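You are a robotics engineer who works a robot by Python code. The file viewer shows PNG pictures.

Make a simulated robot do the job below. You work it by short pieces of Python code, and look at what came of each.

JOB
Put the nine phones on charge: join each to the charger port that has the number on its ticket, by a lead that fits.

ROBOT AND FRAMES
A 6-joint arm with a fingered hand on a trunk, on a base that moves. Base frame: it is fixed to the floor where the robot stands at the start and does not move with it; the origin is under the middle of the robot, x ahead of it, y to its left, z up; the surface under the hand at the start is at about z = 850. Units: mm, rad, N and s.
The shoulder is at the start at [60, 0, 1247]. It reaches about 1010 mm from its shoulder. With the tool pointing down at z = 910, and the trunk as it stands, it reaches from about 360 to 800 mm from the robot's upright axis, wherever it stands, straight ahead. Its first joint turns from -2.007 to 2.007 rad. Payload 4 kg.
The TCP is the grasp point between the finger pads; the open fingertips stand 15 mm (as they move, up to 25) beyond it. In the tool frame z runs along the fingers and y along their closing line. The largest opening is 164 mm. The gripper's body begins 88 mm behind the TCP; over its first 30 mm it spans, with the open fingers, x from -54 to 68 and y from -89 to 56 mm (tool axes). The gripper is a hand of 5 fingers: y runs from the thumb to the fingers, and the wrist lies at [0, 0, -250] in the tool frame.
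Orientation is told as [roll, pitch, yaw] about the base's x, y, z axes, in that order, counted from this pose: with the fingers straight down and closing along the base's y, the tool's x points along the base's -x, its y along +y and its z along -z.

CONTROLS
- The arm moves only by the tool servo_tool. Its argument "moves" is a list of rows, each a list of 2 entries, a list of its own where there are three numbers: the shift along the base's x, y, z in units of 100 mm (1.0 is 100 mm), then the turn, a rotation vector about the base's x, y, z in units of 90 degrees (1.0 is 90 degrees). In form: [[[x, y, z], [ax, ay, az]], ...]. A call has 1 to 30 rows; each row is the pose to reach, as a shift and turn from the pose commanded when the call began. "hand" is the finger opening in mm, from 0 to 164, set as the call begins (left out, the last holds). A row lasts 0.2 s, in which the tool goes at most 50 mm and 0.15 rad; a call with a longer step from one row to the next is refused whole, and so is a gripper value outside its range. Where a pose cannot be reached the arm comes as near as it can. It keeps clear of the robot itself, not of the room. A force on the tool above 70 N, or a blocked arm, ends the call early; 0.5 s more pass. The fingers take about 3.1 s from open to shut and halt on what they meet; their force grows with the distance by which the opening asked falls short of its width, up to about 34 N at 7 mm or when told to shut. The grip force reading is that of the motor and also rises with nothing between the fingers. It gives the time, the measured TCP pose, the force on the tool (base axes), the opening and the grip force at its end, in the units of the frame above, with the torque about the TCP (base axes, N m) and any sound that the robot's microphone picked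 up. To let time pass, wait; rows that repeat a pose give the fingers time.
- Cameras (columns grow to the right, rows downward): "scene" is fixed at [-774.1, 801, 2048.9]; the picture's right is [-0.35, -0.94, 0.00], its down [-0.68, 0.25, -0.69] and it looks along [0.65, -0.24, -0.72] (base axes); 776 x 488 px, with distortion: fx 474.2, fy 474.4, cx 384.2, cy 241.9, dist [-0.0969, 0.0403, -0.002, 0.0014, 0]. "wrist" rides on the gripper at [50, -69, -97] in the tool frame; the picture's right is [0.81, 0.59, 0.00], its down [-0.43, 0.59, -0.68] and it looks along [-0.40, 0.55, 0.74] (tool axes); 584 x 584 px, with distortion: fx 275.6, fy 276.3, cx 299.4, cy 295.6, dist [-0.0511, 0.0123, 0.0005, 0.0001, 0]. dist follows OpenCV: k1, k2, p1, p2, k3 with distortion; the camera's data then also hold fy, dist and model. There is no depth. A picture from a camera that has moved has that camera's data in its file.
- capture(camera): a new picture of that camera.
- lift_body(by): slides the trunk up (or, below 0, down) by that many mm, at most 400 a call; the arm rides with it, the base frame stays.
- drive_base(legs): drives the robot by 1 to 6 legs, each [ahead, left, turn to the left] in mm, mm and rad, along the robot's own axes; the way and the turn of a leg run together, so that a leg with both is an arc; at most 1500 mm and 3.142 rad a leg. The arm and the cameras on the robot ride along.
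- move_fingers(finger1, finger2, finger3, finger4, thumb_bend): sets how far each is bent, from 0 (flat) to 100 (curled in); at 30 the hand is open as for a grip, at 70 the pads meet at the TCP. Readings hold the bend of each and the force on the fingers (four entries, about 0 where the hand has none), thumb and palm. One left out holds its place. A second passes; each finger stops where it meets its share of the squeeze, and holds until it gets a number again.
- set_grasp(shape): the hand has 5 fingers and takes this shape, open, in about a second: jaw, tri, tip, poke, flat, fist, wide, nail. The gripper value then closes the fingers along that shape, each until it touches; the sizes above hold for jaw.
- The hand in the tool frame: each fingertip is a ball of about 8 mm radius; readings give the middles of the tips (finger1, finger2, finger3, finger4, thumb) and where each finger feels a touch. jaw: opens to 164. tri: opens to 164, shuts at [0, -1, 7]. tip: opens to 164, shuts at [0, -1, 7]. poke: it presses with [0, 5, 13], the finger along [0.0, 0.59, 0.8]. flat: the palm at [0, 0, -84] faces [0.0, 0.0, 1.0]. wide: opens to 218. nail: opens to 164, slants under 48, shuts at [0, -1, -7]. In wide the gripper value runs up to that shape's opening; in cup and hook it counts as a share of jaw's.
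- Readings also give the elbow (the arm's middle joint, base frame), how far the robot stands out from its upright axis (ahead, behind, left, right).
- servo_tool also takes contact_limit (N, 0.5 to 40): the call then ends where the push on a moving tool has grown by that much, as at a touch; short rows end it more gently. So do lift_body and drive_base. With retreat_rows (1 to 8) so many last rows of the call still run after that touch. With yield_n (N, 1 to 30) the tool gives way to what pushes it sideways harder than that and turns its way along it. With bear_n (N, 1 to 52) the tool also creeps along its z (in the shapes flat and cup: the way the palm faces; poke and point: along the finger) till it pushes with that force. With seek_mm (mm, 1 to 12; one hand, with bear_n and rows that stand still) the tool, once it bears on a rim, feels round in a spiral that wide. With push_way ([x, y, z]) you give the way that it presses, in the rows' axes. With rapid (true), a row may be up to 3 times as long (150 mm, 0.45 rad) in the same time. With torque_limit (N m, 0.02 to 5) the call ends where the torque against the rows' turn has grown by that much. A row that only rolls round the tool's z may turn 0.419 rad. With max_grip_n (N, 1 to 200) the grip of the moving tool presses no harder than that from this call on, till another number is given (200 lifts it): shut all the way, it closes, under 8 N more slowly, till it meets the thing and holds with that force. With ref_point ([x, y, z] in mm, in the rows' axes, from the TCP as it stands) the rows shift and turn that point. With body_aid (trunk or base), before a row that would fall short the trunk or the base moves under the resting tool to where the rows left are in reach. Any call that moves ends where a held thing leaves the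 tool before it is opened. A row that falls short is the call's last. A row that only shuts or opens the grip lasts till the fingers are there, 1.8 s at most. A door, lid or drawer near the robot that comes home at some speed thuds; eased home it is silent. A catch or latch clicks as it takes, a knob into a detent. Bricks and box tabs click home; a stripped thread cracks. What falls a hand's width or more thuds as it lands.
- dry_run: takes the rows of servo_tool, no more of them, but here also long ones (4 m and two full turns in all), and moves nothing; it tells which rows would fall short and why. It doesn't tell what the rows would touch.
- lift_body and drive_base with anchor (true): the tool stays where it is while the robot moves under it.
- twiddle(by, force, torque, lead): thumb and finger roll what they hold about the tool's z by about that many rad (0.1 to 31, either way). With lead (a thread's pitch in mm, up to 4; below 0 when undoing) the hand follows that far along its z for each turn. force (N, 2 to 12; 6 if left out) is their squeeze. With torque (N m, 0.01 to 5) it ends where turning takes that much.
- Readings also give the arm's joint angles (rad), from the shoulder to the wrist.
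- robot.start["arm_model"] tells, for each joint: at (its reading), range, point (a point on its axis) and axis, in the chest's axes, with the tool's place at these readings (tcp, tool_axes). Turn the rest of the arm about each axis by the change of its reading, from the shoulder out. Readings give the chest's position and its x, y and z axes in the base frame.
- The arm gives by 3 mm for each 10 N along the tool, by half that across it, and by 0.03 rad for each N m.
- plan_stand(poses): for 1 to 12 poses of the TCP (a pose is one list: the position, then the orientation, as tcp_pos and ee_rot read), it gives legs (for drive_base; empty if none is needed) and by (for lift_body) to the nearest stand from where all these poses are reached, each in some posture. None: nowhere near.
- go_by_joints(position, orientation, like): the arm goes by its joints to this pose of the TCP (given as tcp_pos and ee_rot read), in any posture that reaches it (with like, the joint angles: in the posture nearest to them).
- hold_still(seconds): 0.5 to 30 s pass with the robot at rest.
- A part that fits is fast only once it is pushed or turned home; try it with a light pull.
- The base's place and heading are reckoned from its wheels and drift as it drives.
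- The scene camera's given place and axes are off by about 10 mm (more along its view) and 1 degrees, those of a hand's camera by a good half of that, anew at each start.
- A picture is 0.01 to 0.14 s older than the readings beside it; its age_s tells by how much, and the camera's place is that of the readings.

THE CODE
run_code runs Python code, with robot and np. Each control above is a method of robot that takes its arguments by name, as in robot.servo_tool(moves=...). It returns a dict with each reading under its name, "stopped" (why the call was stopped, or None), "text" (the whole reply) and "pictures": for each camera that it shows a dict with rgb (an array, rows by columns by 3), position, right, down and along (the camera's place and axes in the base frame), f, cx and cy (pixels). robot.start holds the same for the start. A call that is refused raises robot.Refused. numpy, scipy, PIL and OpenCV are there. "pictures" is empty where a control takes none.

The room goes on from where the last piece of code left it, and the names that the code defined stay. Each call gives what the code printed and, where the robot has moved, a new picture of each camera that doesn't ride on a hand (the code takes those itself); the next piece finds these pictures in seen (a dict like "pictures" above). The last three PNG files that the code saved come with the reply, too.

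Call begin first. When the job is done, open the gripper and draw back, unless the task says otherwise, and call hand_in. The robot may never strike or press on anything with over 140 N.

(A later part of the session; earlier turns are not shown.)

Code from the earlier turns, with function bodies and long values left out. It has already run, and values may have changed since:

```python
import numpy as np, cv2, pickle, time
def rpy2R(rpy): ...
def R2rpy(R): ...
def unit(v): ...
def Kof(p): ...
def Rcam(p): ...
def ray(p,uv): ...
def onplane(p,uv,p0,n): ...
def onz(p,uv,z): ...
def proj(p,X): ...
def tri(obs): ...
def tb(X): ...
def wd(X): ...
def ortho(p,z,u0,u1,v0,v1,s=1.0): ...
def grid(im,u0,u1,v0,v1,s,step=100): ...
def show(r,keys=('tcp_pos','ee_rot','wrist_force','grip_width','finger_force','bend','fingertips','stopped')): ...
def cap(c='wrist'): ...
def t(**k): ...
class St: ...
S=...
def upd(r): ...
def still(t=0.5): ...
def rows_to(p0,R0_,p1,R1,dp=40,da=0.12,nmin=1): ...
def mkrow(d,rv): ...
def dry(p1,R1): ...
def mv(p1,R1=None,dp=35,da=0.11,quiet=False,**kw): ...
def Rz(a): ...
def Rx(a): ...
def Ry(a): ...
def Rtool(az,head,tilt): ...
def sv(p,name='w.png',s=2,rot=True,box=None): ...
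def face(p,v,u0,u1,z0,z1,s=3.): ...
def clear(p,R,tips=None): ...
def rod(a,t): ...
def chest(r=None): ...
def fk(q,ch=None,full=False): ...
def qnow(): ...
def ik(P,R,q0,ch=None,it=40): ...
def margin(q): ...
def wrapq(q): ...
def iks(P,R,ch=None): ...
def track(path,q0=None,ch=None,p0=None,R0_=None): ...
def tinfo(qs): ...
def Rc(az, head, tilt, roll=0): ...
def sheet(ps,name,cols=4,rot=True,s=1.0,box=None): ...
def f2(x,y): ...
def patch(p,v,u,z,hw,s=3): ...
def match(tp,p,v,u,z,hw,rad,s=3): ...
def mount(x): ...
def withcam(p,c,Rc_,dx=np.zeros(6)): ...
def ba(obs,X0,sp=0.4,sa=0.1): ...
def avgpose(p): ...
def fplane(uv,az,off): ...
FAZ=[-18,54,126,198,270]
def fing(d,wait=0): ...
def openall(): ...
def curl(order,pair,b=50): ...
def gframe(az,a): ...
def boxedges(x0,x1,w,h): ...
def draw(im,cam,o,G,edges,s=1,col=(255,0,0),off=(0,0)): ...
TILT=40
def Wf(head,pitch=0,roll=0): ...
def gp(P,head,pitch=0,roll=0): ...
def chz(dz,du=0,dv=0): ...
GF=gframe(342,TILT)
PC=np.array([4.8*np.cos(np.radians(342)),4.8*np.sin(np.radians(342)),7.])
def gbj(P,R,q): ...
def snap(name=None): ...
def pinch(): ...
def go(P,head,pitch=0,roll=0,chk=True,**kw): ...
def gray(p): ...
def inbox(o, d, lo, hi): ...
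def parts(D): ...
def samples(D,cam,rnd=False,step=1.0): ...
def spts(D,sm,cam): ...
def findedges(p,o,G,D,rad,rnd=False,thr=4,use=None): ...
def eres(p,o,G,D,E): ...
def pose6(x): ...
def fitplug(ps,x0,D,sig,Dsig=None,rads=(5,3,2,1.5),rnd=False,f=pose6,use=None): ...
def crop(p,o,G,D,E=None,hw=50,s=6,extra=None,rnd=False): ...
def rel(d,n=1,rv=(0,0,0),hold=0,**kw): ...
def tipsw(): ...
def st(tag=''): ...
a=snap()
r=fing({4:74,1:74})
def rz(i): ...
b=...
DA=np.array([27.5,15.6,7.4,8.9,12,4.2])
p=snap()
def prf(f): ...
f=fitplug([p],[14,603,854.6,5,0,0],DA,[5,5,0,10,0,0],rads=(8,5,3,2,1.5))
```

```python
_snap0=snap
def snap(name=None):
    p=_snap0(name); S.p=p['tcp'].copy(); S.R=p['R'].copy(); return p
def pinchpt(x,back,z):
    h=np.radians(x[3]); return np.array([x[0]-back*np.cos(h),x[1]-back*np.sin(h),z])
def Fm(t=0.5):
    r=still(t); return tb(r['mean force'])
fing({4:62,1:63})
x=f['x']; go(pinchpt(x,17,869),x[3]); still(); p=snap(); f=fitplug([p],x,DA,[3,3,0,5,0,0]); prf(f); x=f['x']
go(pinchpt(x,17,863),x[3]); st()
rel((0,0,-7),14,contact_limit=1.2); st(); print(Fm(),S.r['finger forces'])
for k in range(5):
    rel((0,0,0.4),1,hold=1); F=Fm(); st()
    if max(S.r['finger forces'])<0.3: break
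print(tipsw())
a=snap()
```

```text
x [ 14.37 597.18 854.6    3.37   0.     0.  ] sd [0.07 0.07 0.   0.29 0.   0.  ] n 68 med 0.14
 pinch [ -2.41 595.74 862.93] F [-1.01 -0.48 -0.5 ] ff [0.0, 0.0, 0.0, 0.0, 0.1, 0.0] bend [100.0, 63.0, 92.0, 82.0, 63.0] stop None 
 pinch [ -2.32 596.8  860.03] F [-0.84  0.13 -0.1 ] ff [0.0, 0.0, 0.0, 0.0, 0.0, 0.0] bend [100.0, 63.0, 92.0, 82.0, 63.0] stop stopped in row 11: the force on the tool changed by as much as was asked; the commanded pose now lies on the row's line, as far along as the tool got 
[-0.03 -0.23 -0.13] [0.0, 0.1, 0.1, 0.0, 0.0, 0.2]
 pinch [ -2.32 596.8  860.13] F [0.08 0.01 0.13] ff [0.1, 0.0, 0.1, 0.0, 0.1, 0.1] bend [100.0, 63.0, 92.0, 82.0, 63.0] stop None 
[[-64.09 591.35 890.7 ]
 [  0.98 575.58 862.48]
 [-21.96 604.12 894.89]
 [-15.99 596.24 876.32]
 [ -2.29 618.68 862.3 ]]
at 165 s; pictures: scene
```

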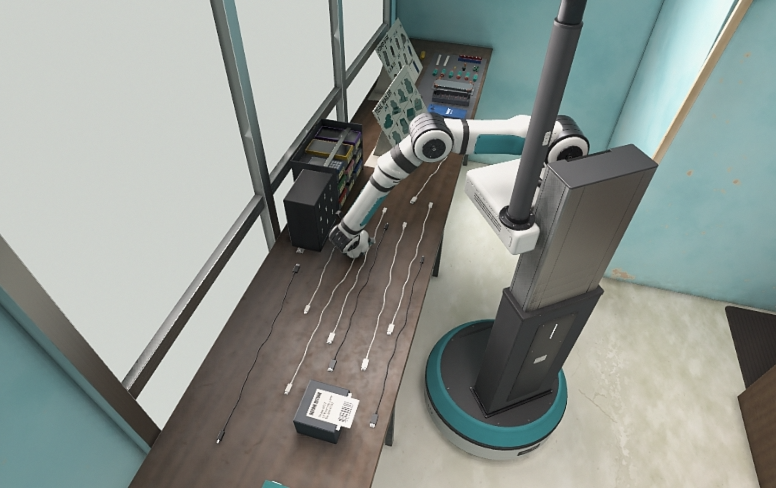

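```python
outs=[a]
for d_ in ({4:64,1:65},{1:67},{1:70}):
    fing(d_); st(d_); print(rz(4),rz(1),S.r.get('touch')); outs.append(snap())
sheet(outs,'w.png',cols=4,rot=False,s=2.2,box=(200,160,420,380))
```

```text
{4: 64, 1: 65} pinch [ -2.23 596.   859.13] F [ 0.02 -0.02  1.26] ff [0.0, 2.1, 0.1, 0.0, 0.0, 0.0] bend [100.0, 65.0, 92.0, 82.0, 65.0] stop None 
[19.2 -0.5  5.8] [19.9   0.86  5.9 ] [None, [5.4, 17.0, 15.0], None, None, None]
{1: 67} pinch [ -2.05 595.22 859.85] F [-0.13 -1.12  2.82] ff [0.0, 3.0, 0.0, 0.0, 0.1, 0.1] bend [100.0, 64.0, 92.0, 82.0, 65.0] stop None 
[19.2 -0.5  5.8] [18.34 -1.26  8.9 ] [None, [8.2, 16.7, 17.8], None, None, None]
{1: 70} pinch [ -1.29 593.68 862.15] F [-0.09 -1.93  4.87] ff [0.0, 5.7, 0.0, 0.1, 0.0, 0.0] bend [100.0, 66.0, 92.0, 82.0, 65.0] stop None 
[19.2 -0.5  5.8] [14.44 -1.5   8.6 ] [None, [6.2, 12.7, 18.5], None, None, None]
at 168 s; pictures: scene, w.png
```

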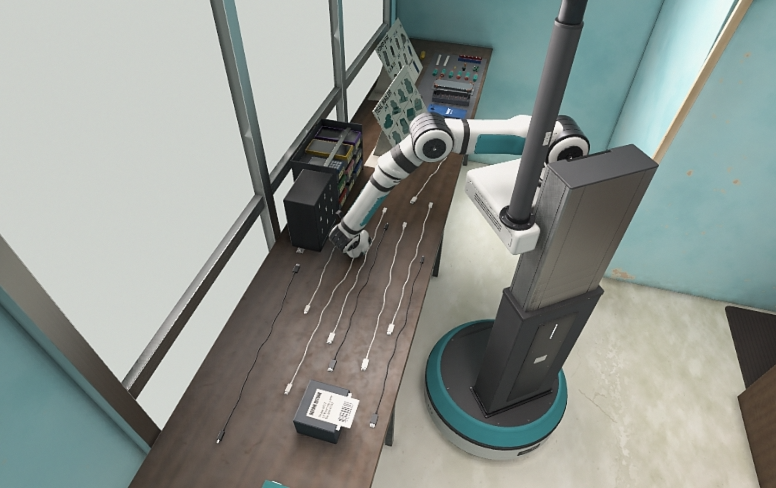

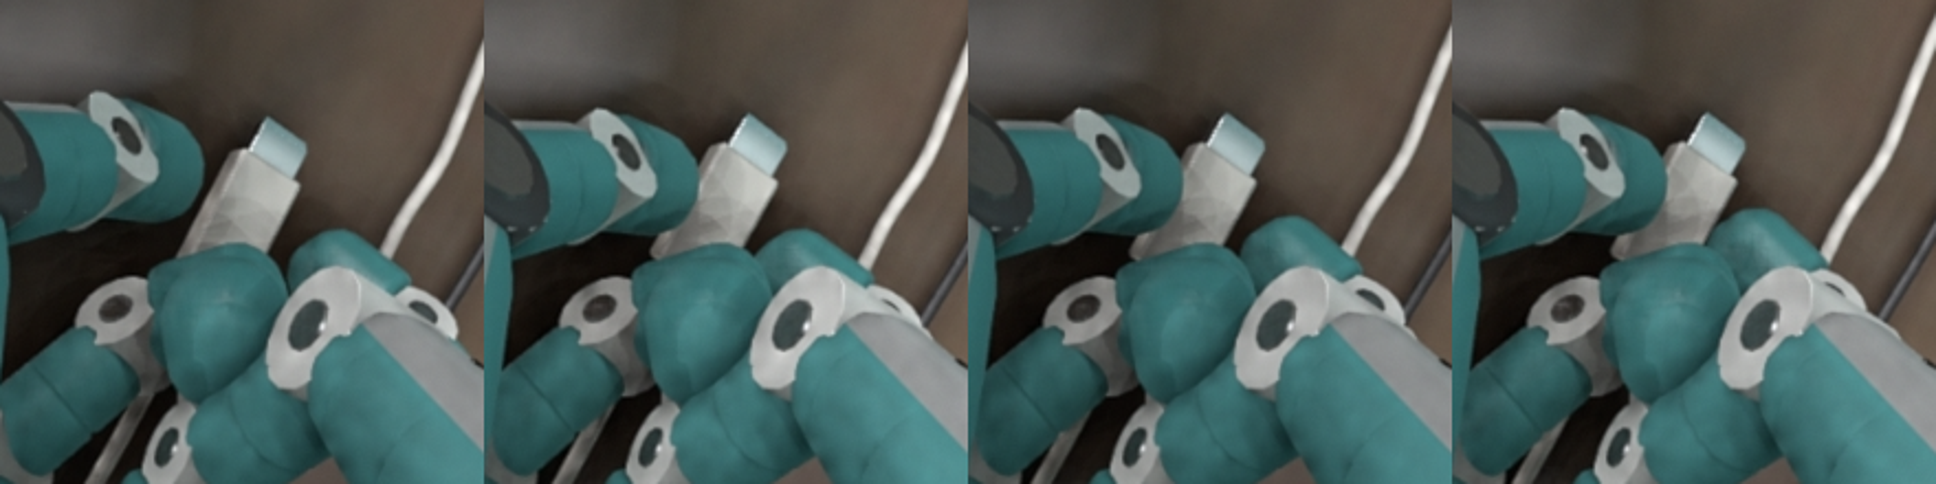

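```python
fing({1:64}); st(); rel((0,0,2.0),2,hold=1); Fm(); st(); print(rz(4),rz(1),tipsw()[[1,4]])
outs=[snap()]
for d_ in ({1:66},{1:68},{1:70}):
    fing(d_); st(d_); print(rz(4),rz(1),S.r.get('touch')); outs.append(snap())
    if S.r['finger forces'][1]>1 and S.r['finger forces'][4]<0.4: break
sheet(outs,'w.png',cols=4,rot=False,s=2.2,box=(200,160,420,380))
```

```text
pinch [ -2.56 594.76 860.35] F [-0.39 -0.45  4.44] ff [0.0, 6.7, 0.0, 0.0, 0.0, 0.0] bend [100.0, 64.0, 92.0, 82.0, 65.0] stop None 
 pinch [ -1.1  596.32 861.82] F [-0.13  0.11  0.  ] ff [0.0, 0.0, 0.0, 0.0, 0.1, 0.0] bend [100.0, 66.0, 92.0, 82.0, 65.0] stop None 
[19.2 -0.5  5.8] [14.11 -3.59  9.  ] [[  3.21 584.25 862.15]
 [ -2.5  614.67 863.25]]
{1: 66} pinch [ -1.16 596.4  861.82] F [ 0.07 -0.03  0.17] ff [0.0, 0.0, 0.0, 0.0, 0.1, 0.0] bend [100.0, 66.0, 92.0, 82.0, 65.0] stop None 
[19.2 -0.5  5.8] [16.81 -0.52  7.6 ] None
{1: 68} pinch [ -1.16 596.4  861.82] F [ 0.05 -0.06 -0.01] ff [0.0, 0.1, 0.0, 0.0, 0.2, 0.0] bend [100.0, 68.0, 92.0, 82.0, 65.0] stop None 
[19.2 -0.5  5.8] [12.21  0.71  7.4 ] None
{1: 70} pinch [ -1.78 596.57 861.72] F [ 0.42 -0.18  1.22] ff [0.1, 3.8, 0.0, 0.1, 2.7, 0.0] bend [100.0, 70.0, 92.0, 82.0, 64.0] stop None 
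[17.5 -0.6  0.9] [7.43 0.33 7.3 ] [None, [1.2, 1.8, 9.3], None, None, [-3.5, -13.6, 8.5]]
at 174 s; pictures: scene, w.png
```

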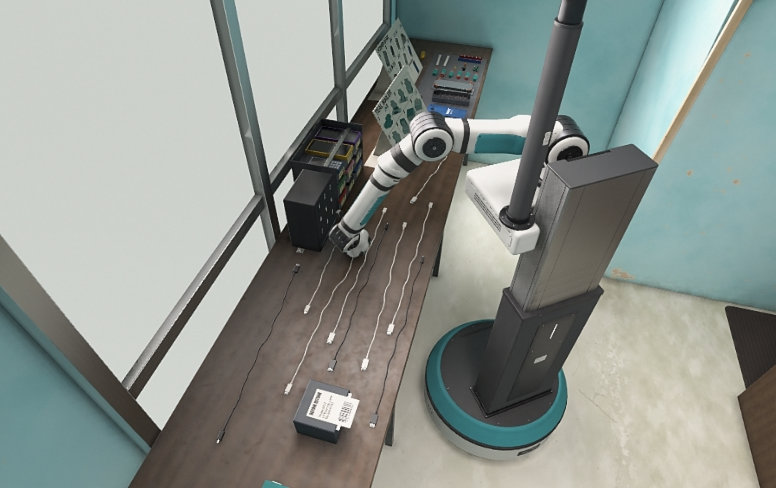

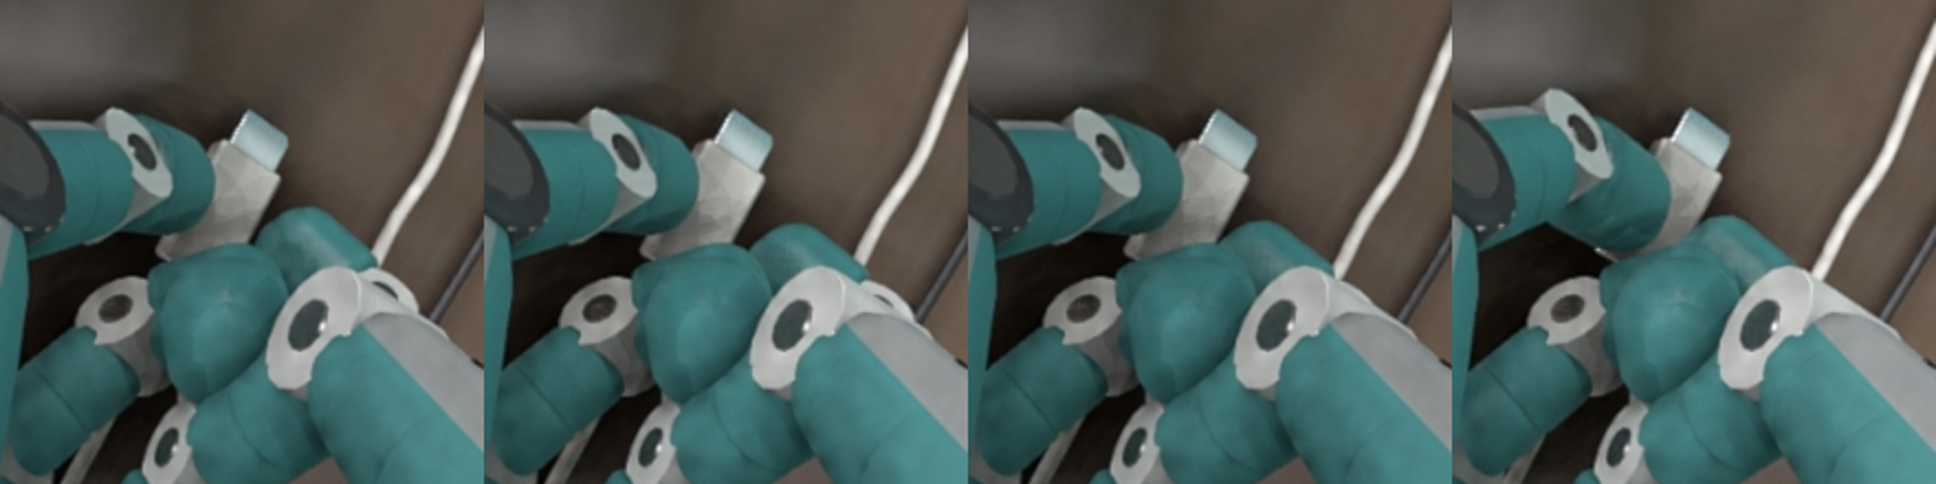

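```python
outs=[]
still(); st(); outs.append(snap())
for k in range(3):
    rel((0,0,4),2,hold=1); still(); st(); print(rz(4),rz(1),S.r.get('touch')); outs.append(snap())
sheet(outs,'w.png',cols=4,rot=False,s=2.2,box=(200,160,420,380))
```

```text
pinch [ -2.31 595.94 862.12] F [ 0.59 -0.74  1.35] ff [0.0, 0.0, 0.1, 0.1, 0.0, 0.0] bend [100.0, 70.0, 92.0, 82.0, 65.0] stop None 
 pinch [ -2.05 594.89 865.32] F [-0.12  0.16 -0.12] ff [0.0, 0.0, 0.0, 0.1, 0.0, 0.0] bend [100.0, 70.0, 92.0, 82.0, 65.0] stop None 
[15.4 -0.4  2.5] [8.52 0.01 6.3 ] None
 pinch [ -1.48 596.66 868.72] F [0.04 0.09 0.25] ff [0.0, 0.0, 0.0, 0.0, 0.0, 0.1] bend [100.0, 70.0, 92.0, 82.0, 64.0] stop None 
[19.9 -0.1  4.7] [8.52 0.01 6.3 ] None
 pinch [ -2.95 595.97 874.22] F [-0.2   0.04 -0.24] ff [0.1, 0.0, 0.1, 0.0, 0.0, 0.0] bend [100.0, 70.0, 92.0, 82.0, 64.0] stop None 
[19.9 -0.1  4.7] [8.52 0.01 6.3 ] None
at 179 s; pictures: scene, w.png
```

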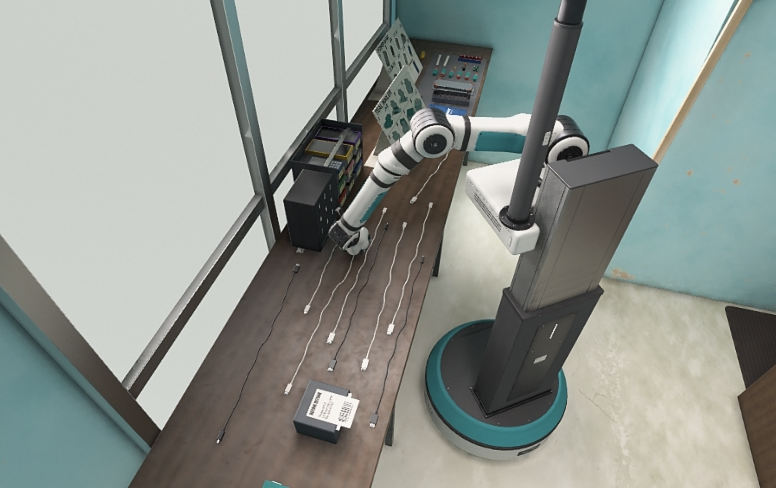

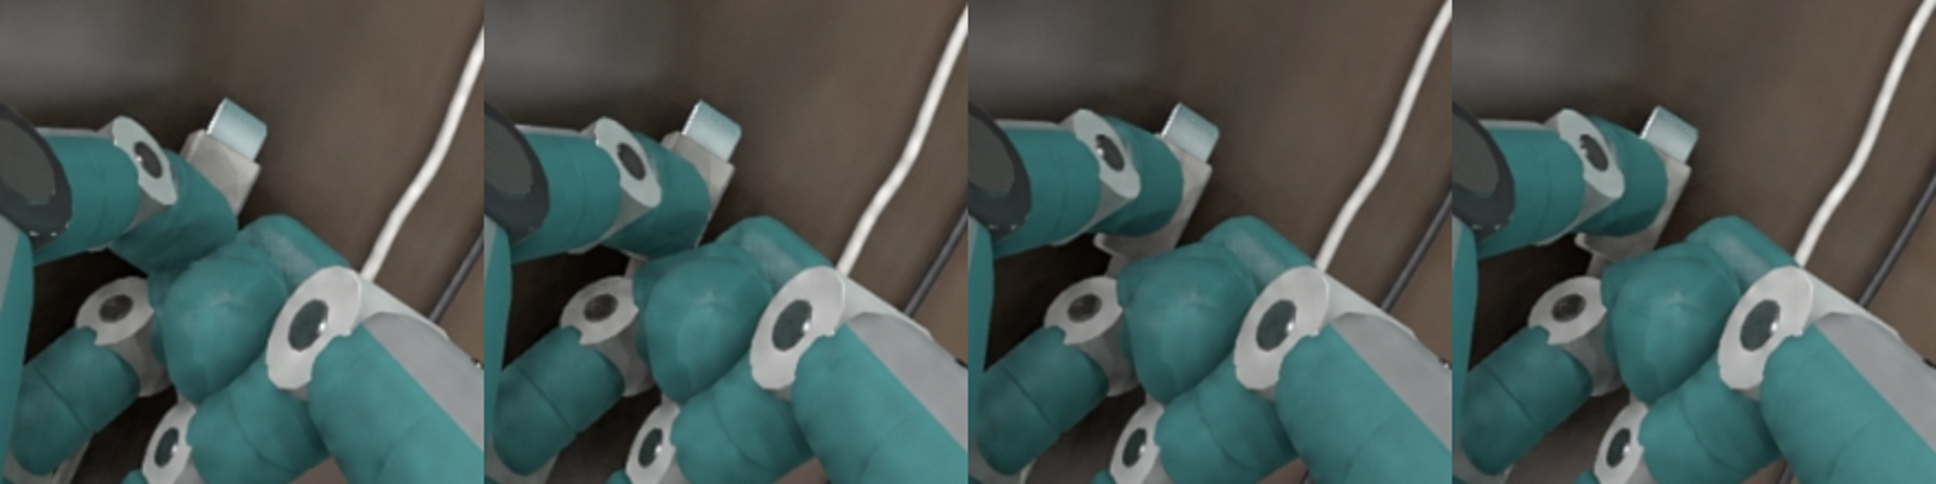

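```python
fing({4:52,1:52}); go((0,590,900),3); still(); p=snap(); f=fitplug([p],x,DA,[5,5,0,10,0,0],rads=(8,5,3,2,1.5)); prf(f); x=f['x']
go((20,540,990),3)
fing({3:45},1); fing({2:45},1); fing({0:45},1)
P=wd([20,540,990]); R=Rtool(0,x[3],0)
print(tinfo(track([(P,R),(wd(pinchpt(x,14,880)),R)])))
for sh in ('fist','flat','poke'):
    r=upd(robot.set_grasp(shape=sh)); r=still(1.5); print(sh,r['bend'],r['fingertips'],r['grip_width'])
upd(robot.set_grasp(shape='nail')); rel((0,0,0),1,hold=3,hand=60); st()
```

```text
x [ 12.9  604.88 854.6    4.28   0.     0.  ] sd [0.09 0.06 0.   0.25 0.   0.  ] n 108 med 0.21
{'margin': -0.28, 'step': 0.15, 'end': array([-1.03,  1.13,  1.49,  3.14, -0.52,  0.01])}
fist [73.0, 78.0, 83.0, 90.0, 100.0] [[4.8, 2.3, 1.1], [-5.6, -0.5, -7.1], [2.1, -15.3, -14.1], [16.7, -10.0, -30.0], [0.0, 23.7, -39.0]] 0.1
flat [57.0, 58.0, 57.0, 57.0, 78.0] [[25.9, -4.2, 16.5], [13.5, 20.5, 15.2], [-13.5, 20.9, 16.6], [-26.4, -2.6, 15.5], [-0.3, 26.5, -9.3]] 0.1
poke [76.0, 75.0, 75.0, 76.0, 82.0] [[25.4, -7.3, -31.2], [15.6, 22.0, -31.8], [-16.0, 22.1, -30.4], [-25.7, -8.1, -31.4], [-0.2, -0.6, 7.1]] 0.1
 pinch [ 20.8  540.39 989.45] F [ 0.15 -0.02 -0.15] ff [0.0, 0.0, 0.0, 0.0, 0.0, 0.0] bend [0.0, 57.0, 58.0, 0.0, 49.0] stop None
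at 201 s; pictures: scene
```

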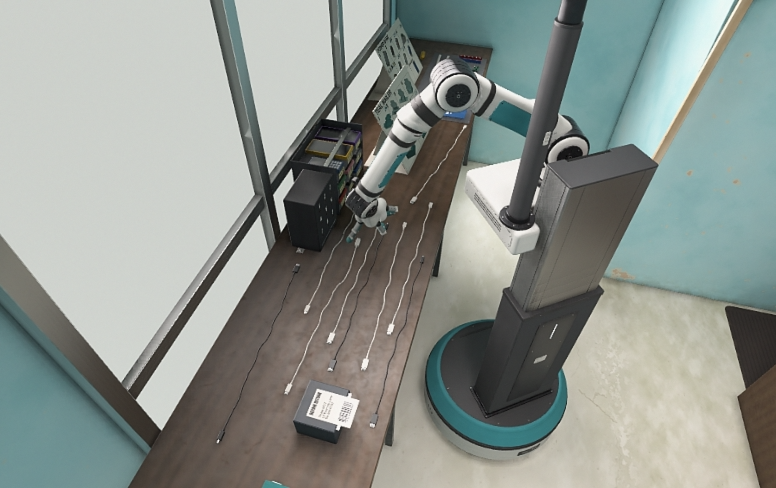

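```python
mv(wd([40,480,1200]),S.R)
R=Rtool(180,x[3],0); P=wd([40,480,1200]); qs=iks(P,R); print(qs)
gbj(P,R,[q for q in qs if q[4]>0][0])
rel((0,0,0),1,hold=3,hand=28)
mv(wd(pinchpt(x,14,1000)),R); mv(wd(pinchpt(x,14,875)),R); still(); p=snap(); f=fitplug([p],x,DA,[3,3,0,5,0,0]); prf(f)
print(S.r['fingertips'])
sheet([p],'w.png',cols=1,rot=False,s=2)
```

```text
at [  41.21  480.44 1201.1 ] err [-1.21 -0.44 -1.1 ] [-0.04 -0.23  0.15] q [-1.31  0.36  0.    2.03  2.4  -1.14  1.09] F [1.54 0.26 0.6 ]
[array([-0.96,  0.21,  2.07,  0.  ,  0.86, -0.06]), array([-0.96,  0.21,  2.07, -3.14, -0.86,  3.08])]
None [  40.06  479.97 1199.5 ] [-0.96  0.21  2.07  0.    0.86 -0.06]
at [  -0.71  603.26 1000.2 ] err [-0.35  0.58 -0.2 ] [ 0.18 -0.04 -0.16] q [-1.03  0.85  0.    1.64  0.    0.65  0.01] F [ 0.32  0.24 -0.9 ]
at [ -1.83 606.16 875.9 ] err [ 0.77 -2.32 -0.9 ] [-0.27 -0.25  0.41] q [-1.03  1.13  0.    1.5   0.01  0.5   0.01] F [-0.28  0.04 -0.8 ]
x [ 12.83 606.86 854.6    4.48   0.     0.  ] sd [0.08 0.12 0.   0.37 0.   0.  ] n 59 med 0.06
[[112.4, -37.0, -11.0], [12.8, 18.3, -7.9], [-13.2, 17.9, -7.7], [-113.0, -37.1, -10.7], [0.0, -22.6, -7.0]]
at 216 s; pictures: scene, w.png
```

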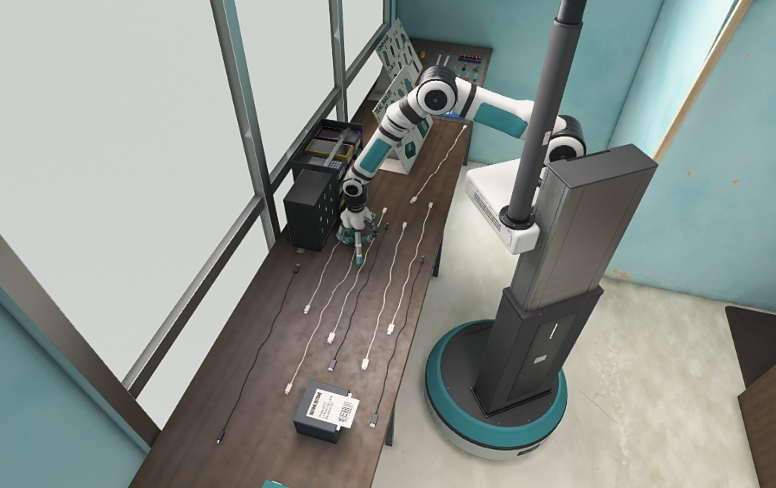

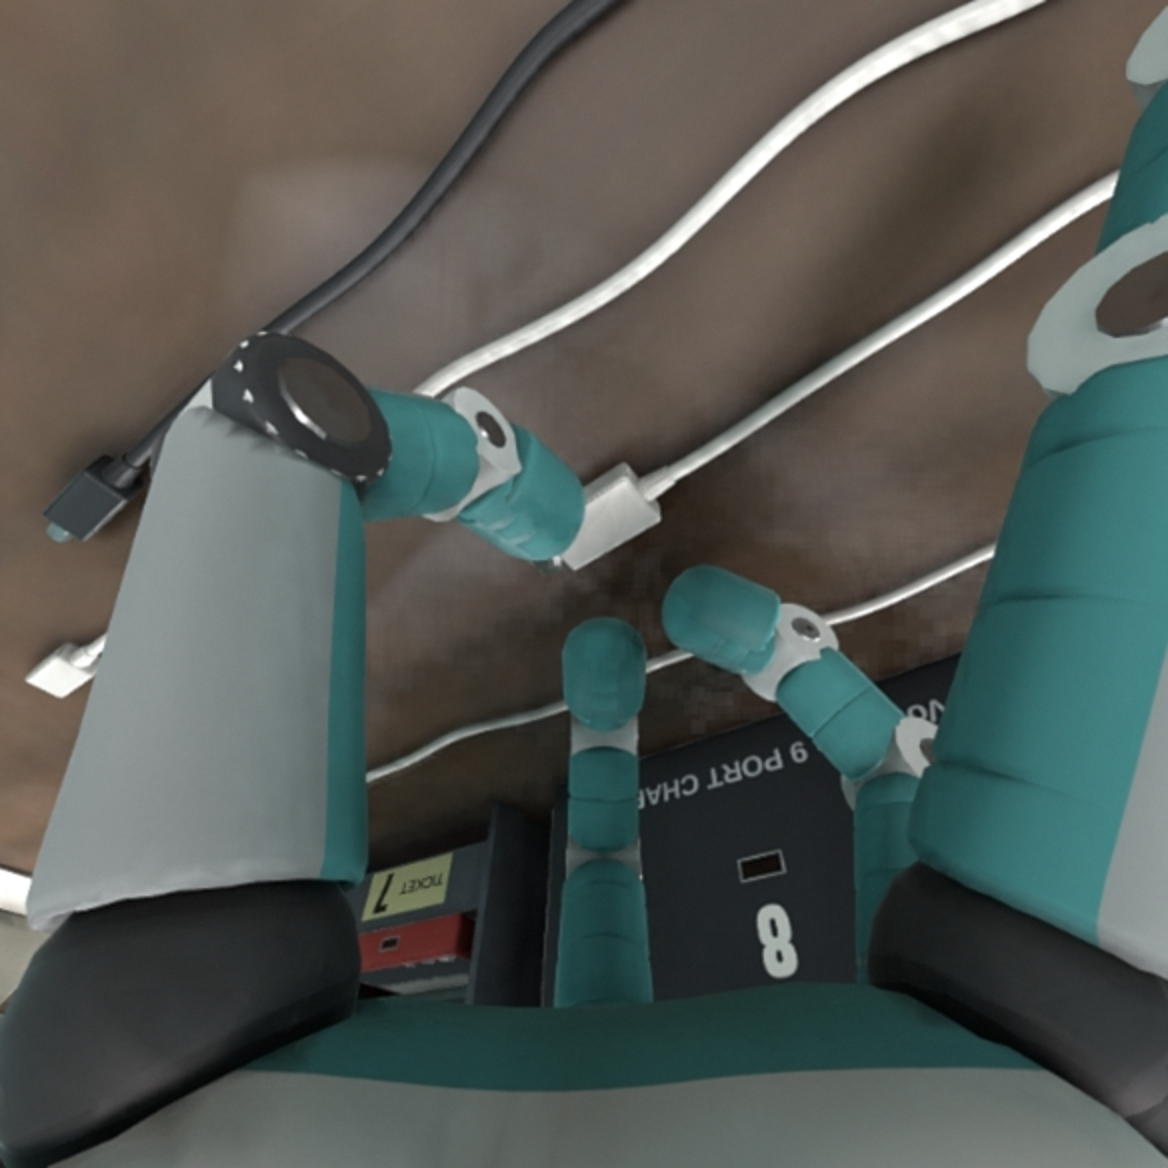

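```python
x=f['x']; mv(wd(pinchpt(x,14,860))-R@[0,-2,0],R)
rel((0,0,-12),12,contact_limit=2.5); print(tb(S.p),S.r['finger forces'],S.r.get('touch'),S.r['fingertips'],tb(S.r['wrist_force'])); outs=[snap()]
rel((0,0,0),1,hold=5,hand=0,max_grip_n=5,bear_n=3); print(S.r['text']); outs.append(snap())
rel((0,0,24),3,hold=1); print(S.r['text']); outs.append(snap())
sheet(outs,'w.png',cols=3,rot=False,s=2.8,box=(200,180,420,400))
```

```text
at [ -1.27 607.43 860.9 ] err [-0.01  0.34 -0.9 ] [-0.19  0.27 -0.05] q [-1.03  1.18  0.    1.46 -0.01  0.5   0.02] F [-0.45 -0.57  0.2 ]
[  0.08 606.93 849.9 ] [0.1, 0.1, 0.1, 0.1, 1.0, 0.0] [None, None, None, None, [-0.1, -22.6, 0.0]] [[113.0, -35.1, -11.0], [11.4, 18.7, -8.1], [-13.2, 17.9, -7.7], [-113.0, -37.1, -10.7], [-0.3, -22.3, -8.1]] [-1.44 -1.42  0.8 ]
time: 221.5
tcp_pos: [355.0, 491.8, 851.3]
ee_rot: [-0.001, -0.003, -0.554]
wrist_force: [-0.2, -0.2, 4.3]
mean force: [-0.24, -0.15, 3.87]
ft_torque: [-0.1, 0.07, 0.03]
grip_width: 15.9
finger_force: 5.1
shape: nail
bend: [3.0, 72.0, 72.0, 11.0, 60.0]
finger forces: [0.1, 2.6, 2.4, 2.3, 4.8, 0.0]
fingertips: [[110.7, -36.2, -8.3], [8.8, 12.4, -7.1], [-8.9, 13.2, -8.2], [-105.7, -34.1, -5.0], [0.5, -15.6, -6.8]]
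touch: [-, [8.8, 6.1, -3.6], [-8.3, 5.9, -5.7], [-106.3, -34.1, 2.3], [0.1, -10.2, -7.2]]
joint angles: [-1.028, 1.199, 0.0, 1.442, -0.005, 0.499, 0.014]
elbow: [238.7, 294.4, 1440.8]
joints allow a turn about the tool's z of: [2.967, -2.967]
trunk travel left (down, up): [-875.0, 115.0]
robot x, y, heading: [0.2, -3.9, -0.004]
stands out: [442.0, 308.0, 563.0, 308.0]
chest position: [1.4, 3.7, 1346.7]
chest axes: [[1.0, 0.0, -0.0007], [0.0, 1.0, -0.0028], [0.0007, 0.0028, 1.0]]
time: 222.8
tcp_pos: [356.2, 492.4, 874.5]
ee_rot: [0.002, -0.004, -0.553]
wrist_force: [0.4, 0.0, 0.1]
ft_torque: [0.04, 0.0, -0.02]
grip_width: 15.9
finger_force: 4.6
shape: nail
bend: [20.0, 72.0, 72.0, 15.0, 60.0]
finger forces: [0.0, 2.5, 2.3, 0.0, 4.9, 0.0]
fingertips: [[96.1, -30.8, 1.6], [8.8, 12.4, -7.1], [-8.9, 13.2, -8.2], [-102.9, -32.5, -1.8], [0.5, -15.6, -6.8]]
touch: [-, [8.7, 5.9, -4.4], [-9.0, 6.4, -5.4], -, [-0.2, -9.5, -7.1]]
joint angles: [-1.028, 1.141, 0.0, 1.487, -0.007, 0.508, 0.016]
elbow: [233.6, 289.4, 1459.3]
joints allow a turn about the tool's z of: [2.967, -2.967]
trunk travel left (down, up): [-875.0, 115.0]
robot x, y, heading: [0.2, -3.9, -0.004]
stands out: [440.0, 308.0, 562.0, 308.0]
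chest position: [1.8, 4.1, 1346.7]
chest axes: [[1.0, 0.0, -0.001], [0.0, 1.0, -0.003], [0.001, 0.003, 1.0]]
at 223 s; pictures: scene, w.png
```

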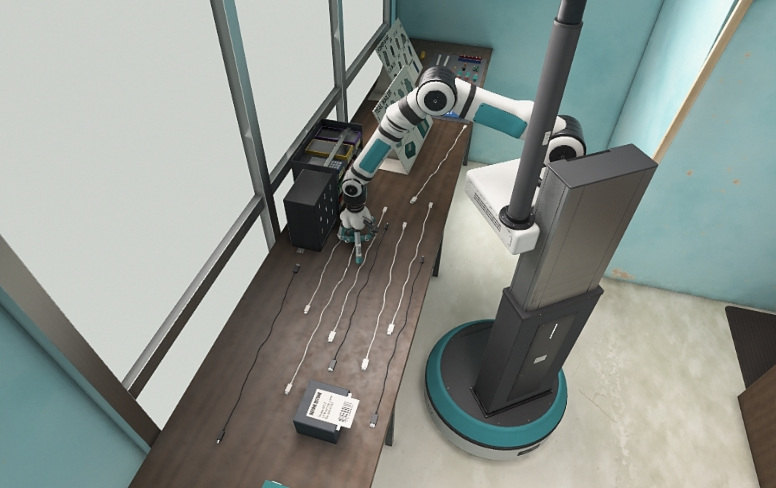

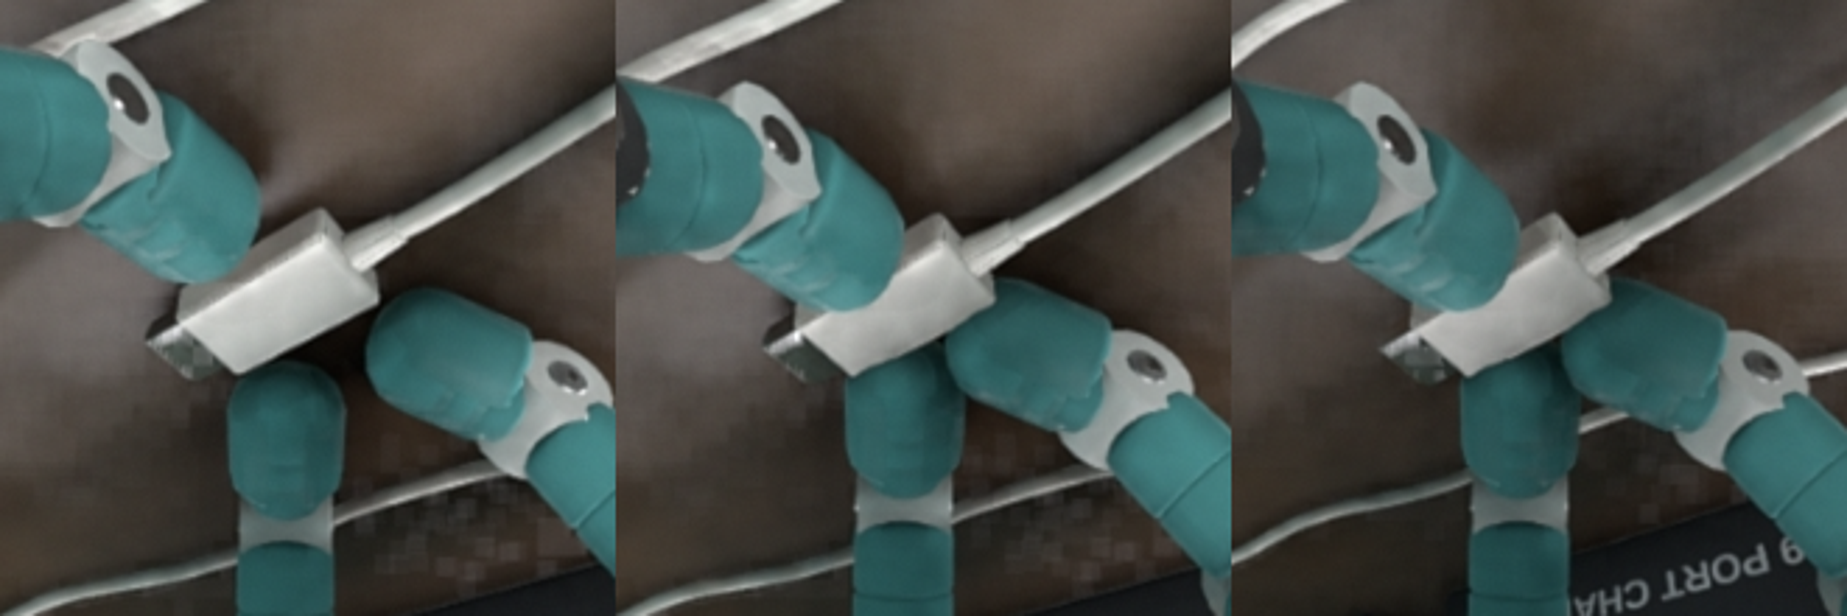

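```python
def fs(): r=S.r; print('bend',r['bend'],'ff',r['finger forces'],'\n tips',r['fingertips'],'\n touch',r.get('touch'))
rel((0,0,-14),2,hold=1)
rel((0,0,0),1,hold=4,hand=0,max_grip_n=200); fs(); outs=[snap()]
still(2); fs(); outs.append(snap())
fing({0:0,3:0}); fs(); outs.append(snap()); still(2); fs(); outs.append(snap())
sheet(outs,'w.png',cols=4,rot=False,s=2.2,box=(200,180,420,400))
```

```text
bend [25.0, 73.0, 73.0, 23.0, 61.0] ff [1.4, 20.6, 18.6, 0.8, 31.1, 0.1] 
 tips [[91.7, -30.2, 4.5], [5.9, 13.6, -7.8], [-6.2, 11.6, -8.8], [-94.0, -30.5, 4.3], [0.0, -15.3, -6.7]] 
 touch [[92.5, -30.2, 9.8], [5.6, 7.1, -2.9], [-4.7, 7.2, -3.7], [-94.5, -29.3, 10.9], [-0.1, -10.3, -2.0]]
bend [25.0, 73.0, 73.0, 24.0, 60.0] ff [1.6, 21.8, 19.6, 0.7, 33.9, 0.1] 
 tips [[91.7, -30.2, 4.5], [5.9, 13.6, -7.8], [-6.2, 11.6, -8.8], [-92.3, -30.4, 3.9], [0.0, -15.3, -6.7]] 
 touch [[92.1, -30.2, 10.6], [4.4, 6.7, -2.5], [-4.7, 6.9, -2.5], [-91.6, -29.8, 10.9], [0.0, -9.8, -2.6]]
bend [6.0, 73.0, 73.0, 0.0, 60.0] ff [0.1, 21.9, 21.1, 0.0, 34.1, 0.0] 
 tips [[110.8, -35.8, -10.8], [5.9, 13.6, -7.8], [-6.2, 11.6, -8.8], [-112.4, -36.4, -10.4], [0.0, -15.3, -6.7]] 
 touch [None, [4.9, 7.4, -2.2], [-4.2, 6.9, -2.7], None, [0.2, -10.0, -3.3]]
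bend [5.0, 73.0, 73.0, 0.0, 60.0] ff [0.1, 21.7, 21.2, 0.0, 34.1, 0.0] 
 tips [[110.8, -35.8, -10.8], [5.9, 13.6, -7.8], [-6.2, 11.6, -8.8], [-112.2, -37.4, -10.3], [0.0, -15.3, -6.7]] 
 touch [None, [5.4, 7.3, -1.4], [-4.9, 6.6, -3.0], None, [0.0, -9.4, -3.1]]
at 230 s; pictures: scene, w.png
```

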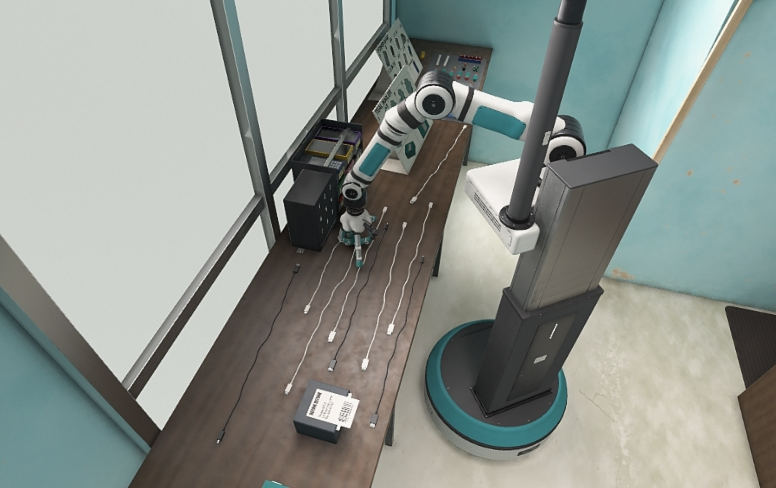

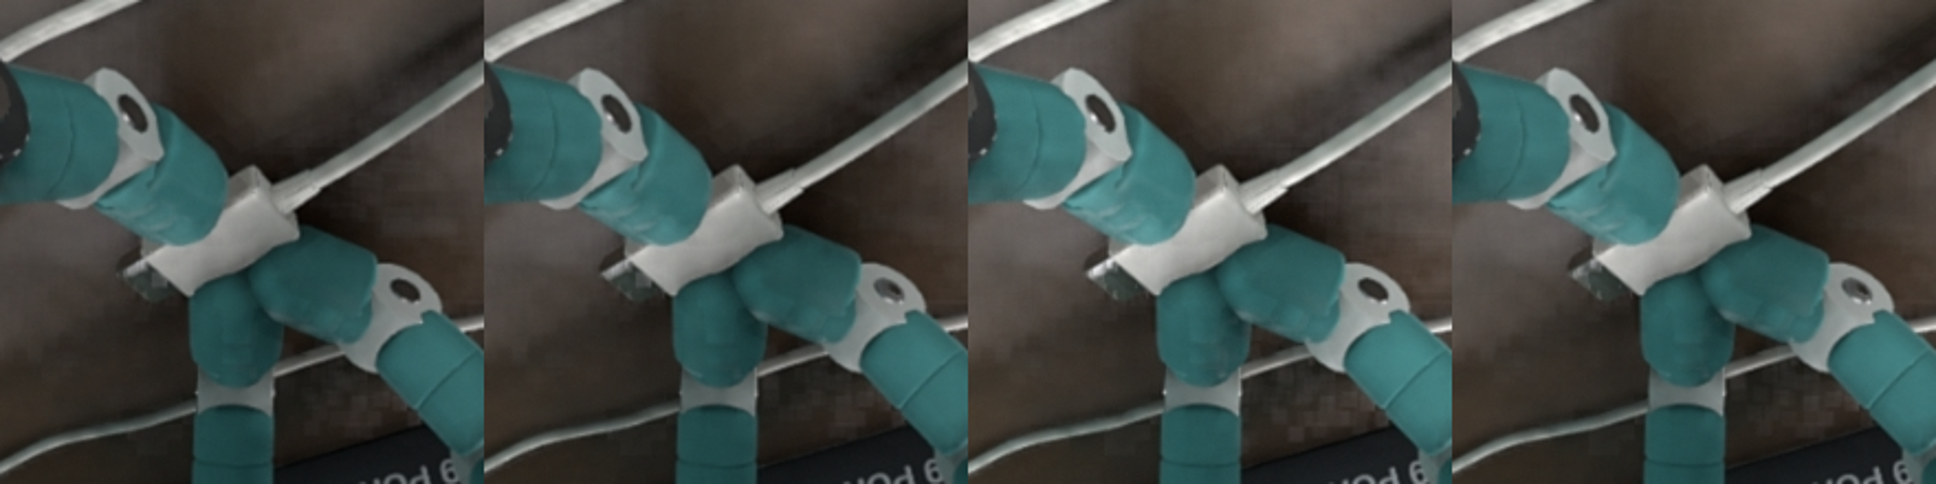

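```python
rel((0,0,-12),12,contact_limit=2.5); print(tb(S.p),S.r['stopped'])
rel((0,0,0),1,hold=2,hand=34); rel((0,0,100),4)
upd(robot.set_grasp(shape='jaw')); still(1)
PAIR=(0,3); ORDER=[4,2,1]; GAZ=270
def setgrip():
    global GF,PC
    GF=gframe(GAZ,TILT); PC=np.array([4.8*np.cos(np.radians(GAZ)),4.8*np.sin(np.radians(GAZ)),7.])
setgrip()
fing({i:45 for i in range(5)},0.5); curl(ORDER,PAIR); fing({0:60,3:60},1); fs()
go((-5,600,950),x[3]); go(pinchpt(x,17,885),x[3]); still(); p=snap(); f=fitplug([p],x,DA,[5,5,0,10,0,0],rads=(8,5,3,2,1.5)); prf(f); x=f['x']
sheet([p],'w.png',cols=1,rot=False,s=2)
```

```text
[ -0.94 608.16 850.8 ] stopped in row 12: the force on the tool changed by as much as was asked; the commanded pose now lies on the row's line, as far along as the tool got
bend [60.0, 80.0, 90.0, 60.0, 100.0] ff [0.0, 0.0, 0.1, 0.0, 0.0, 0.0] 
 tips [[27.4, -9.1, 7.2], [0.8, -3.6, -13.4], [6.5, -10.1, -28.6], [-26.9, -9.2, 7.2], [-0.1, 29.8, -47.0]] 
 touch None
x [ 12.16 607.19 854.6    1.19   0.     0.  ] sd [0.09 0.11 0.   0.46 0.   0.  ] n 57 med 0.45
at 254 s; pictures: scene, w.png
```

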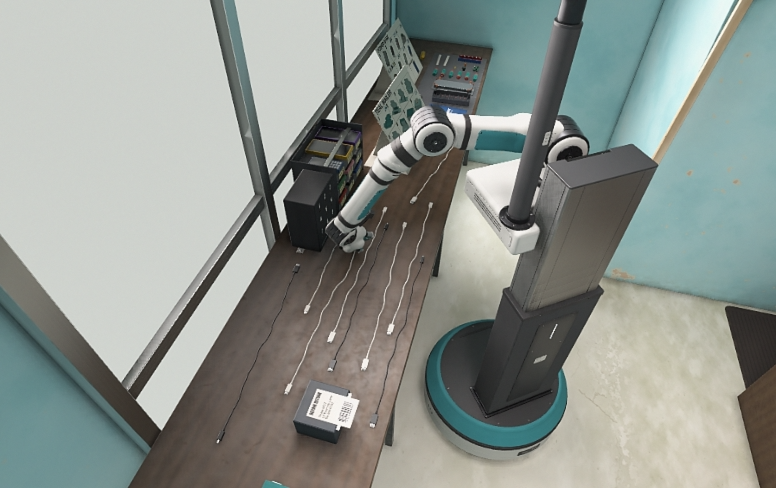

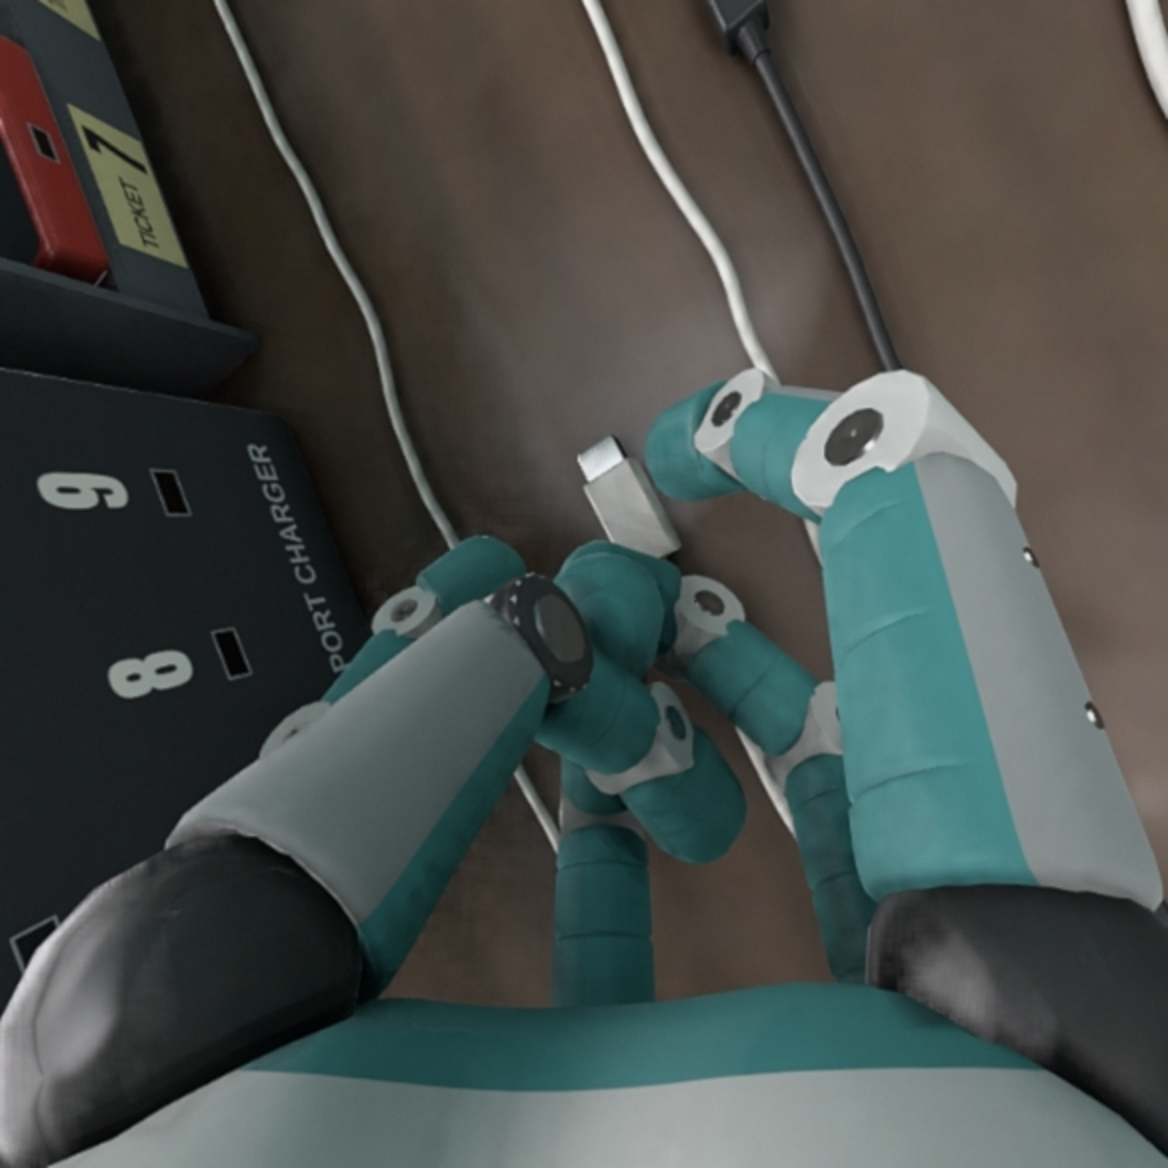

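```python
fing({0:64,3:64})
go(pinchpt(x,17,868),x[3]); still(); p=snap(); f=fitplug([p],x,DA,[3,3,0,5,0,0]); prf(f); x=f['x']
go(pinchpt(x,17,863),x[3]); st()
for k in range(14):
    rel((0,0,-0.6),1,hold=1); ff=S.r['finger forces']; print(pinch(),ff,tipsw()[[0,3],2])
    if min(ff[0],ff[3])>0.4 or max(ff)>4: break
fs(); p=snap(); f=fitplug([p],x,DA,[3,3,0,5,0,0]); prf(f); print(pinch(),pinchpt(f['x'],17,0))
sheet([p],'w.png',cols=1,rot=False,s=4,box=(200,160,420,380))
```

```text
x [ 12.18 605.58 854.6   -0.77   0.     0.  ] sd [0.11 0.11 0.   0.35 0.   0.  ] n 46 med 0.42
 pinch [ -5.01 605.34 863.21] F [ 0.52 -1.23 -0.1 ] ff [0.0, 0.0, 0.1, 0.0, 0.0, 0.0] bend [64.0, 81.0, 90.0, 64.0, 100.0] stop None 
[ -5.03 605.2  863.41] [0.0, 0.0, 0.0, 0.0, 0.0, 0.0] [864.   864.07]
[ -3.68 605.56 862.11] [0.0, 0.1, 0.0, 0.0, 0.0, 0.1] [862.7  862.77]
[ -3.68 605.56 862.11] [0.0, 0.0, 0.0, 0.0, 0.1, 0.0] [862.7  862.77]
[ -3.25 606.5  860.61] [0.0, 0.0, 0.1, 0.0, 0.1, 0.1] [861.2  861.27]
[ -3.31 606.58 860.61] [0.0, 0.0, 0.0, 0.1, 0.0, 0.0] [861.2  861.27]
[ -3.85 605.45 860.01] [0.1, 0.0, 0.0, 0.1, 0.0, 0.0] [860.6  860.67]
[ -5.16 605.73 859.51] [0.0, 0.0, 0.0, 0.0, 0.1, 0.0] [860.1  860.17]
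[ -5.86 605.84 859.01] [0.0, 0.0, 0.0, 0.4, 0.0, 0.0] [861.15 859.26]
[ -4.58 607.14 859.51] [0.8, 0.0, 0.0, 2.6, 0.1, 0.0] [861.62 860.94]
bend [64.0, 81.0, 91.0, 64.0, 100.0] ff [0.8, 0.0, 0.0, 2.6, 0.1, 0.0] 
 tips [[18.6, -7.3, 6.4], [0.0, -5.2, -14.6], [7.7, -10.7, -30.8], [-18.4, -6.0, 6.1], [-0.3, 30.6, -48.0]] 
 touch [[19.2, -1.8, 15.9], None, None, [-18.4, -1.8, 14.7], None]
x [ 12.13 607.31 854.6    1.04   0.     0.  ] sd [0.09 0.09 0.   0.36 0.   0.  ] n 56 med 0.27
[ -5.27 606.74 859.33] [ -4.87 607.     0.  ]
at 262 s; pictures: scene, w.png
```

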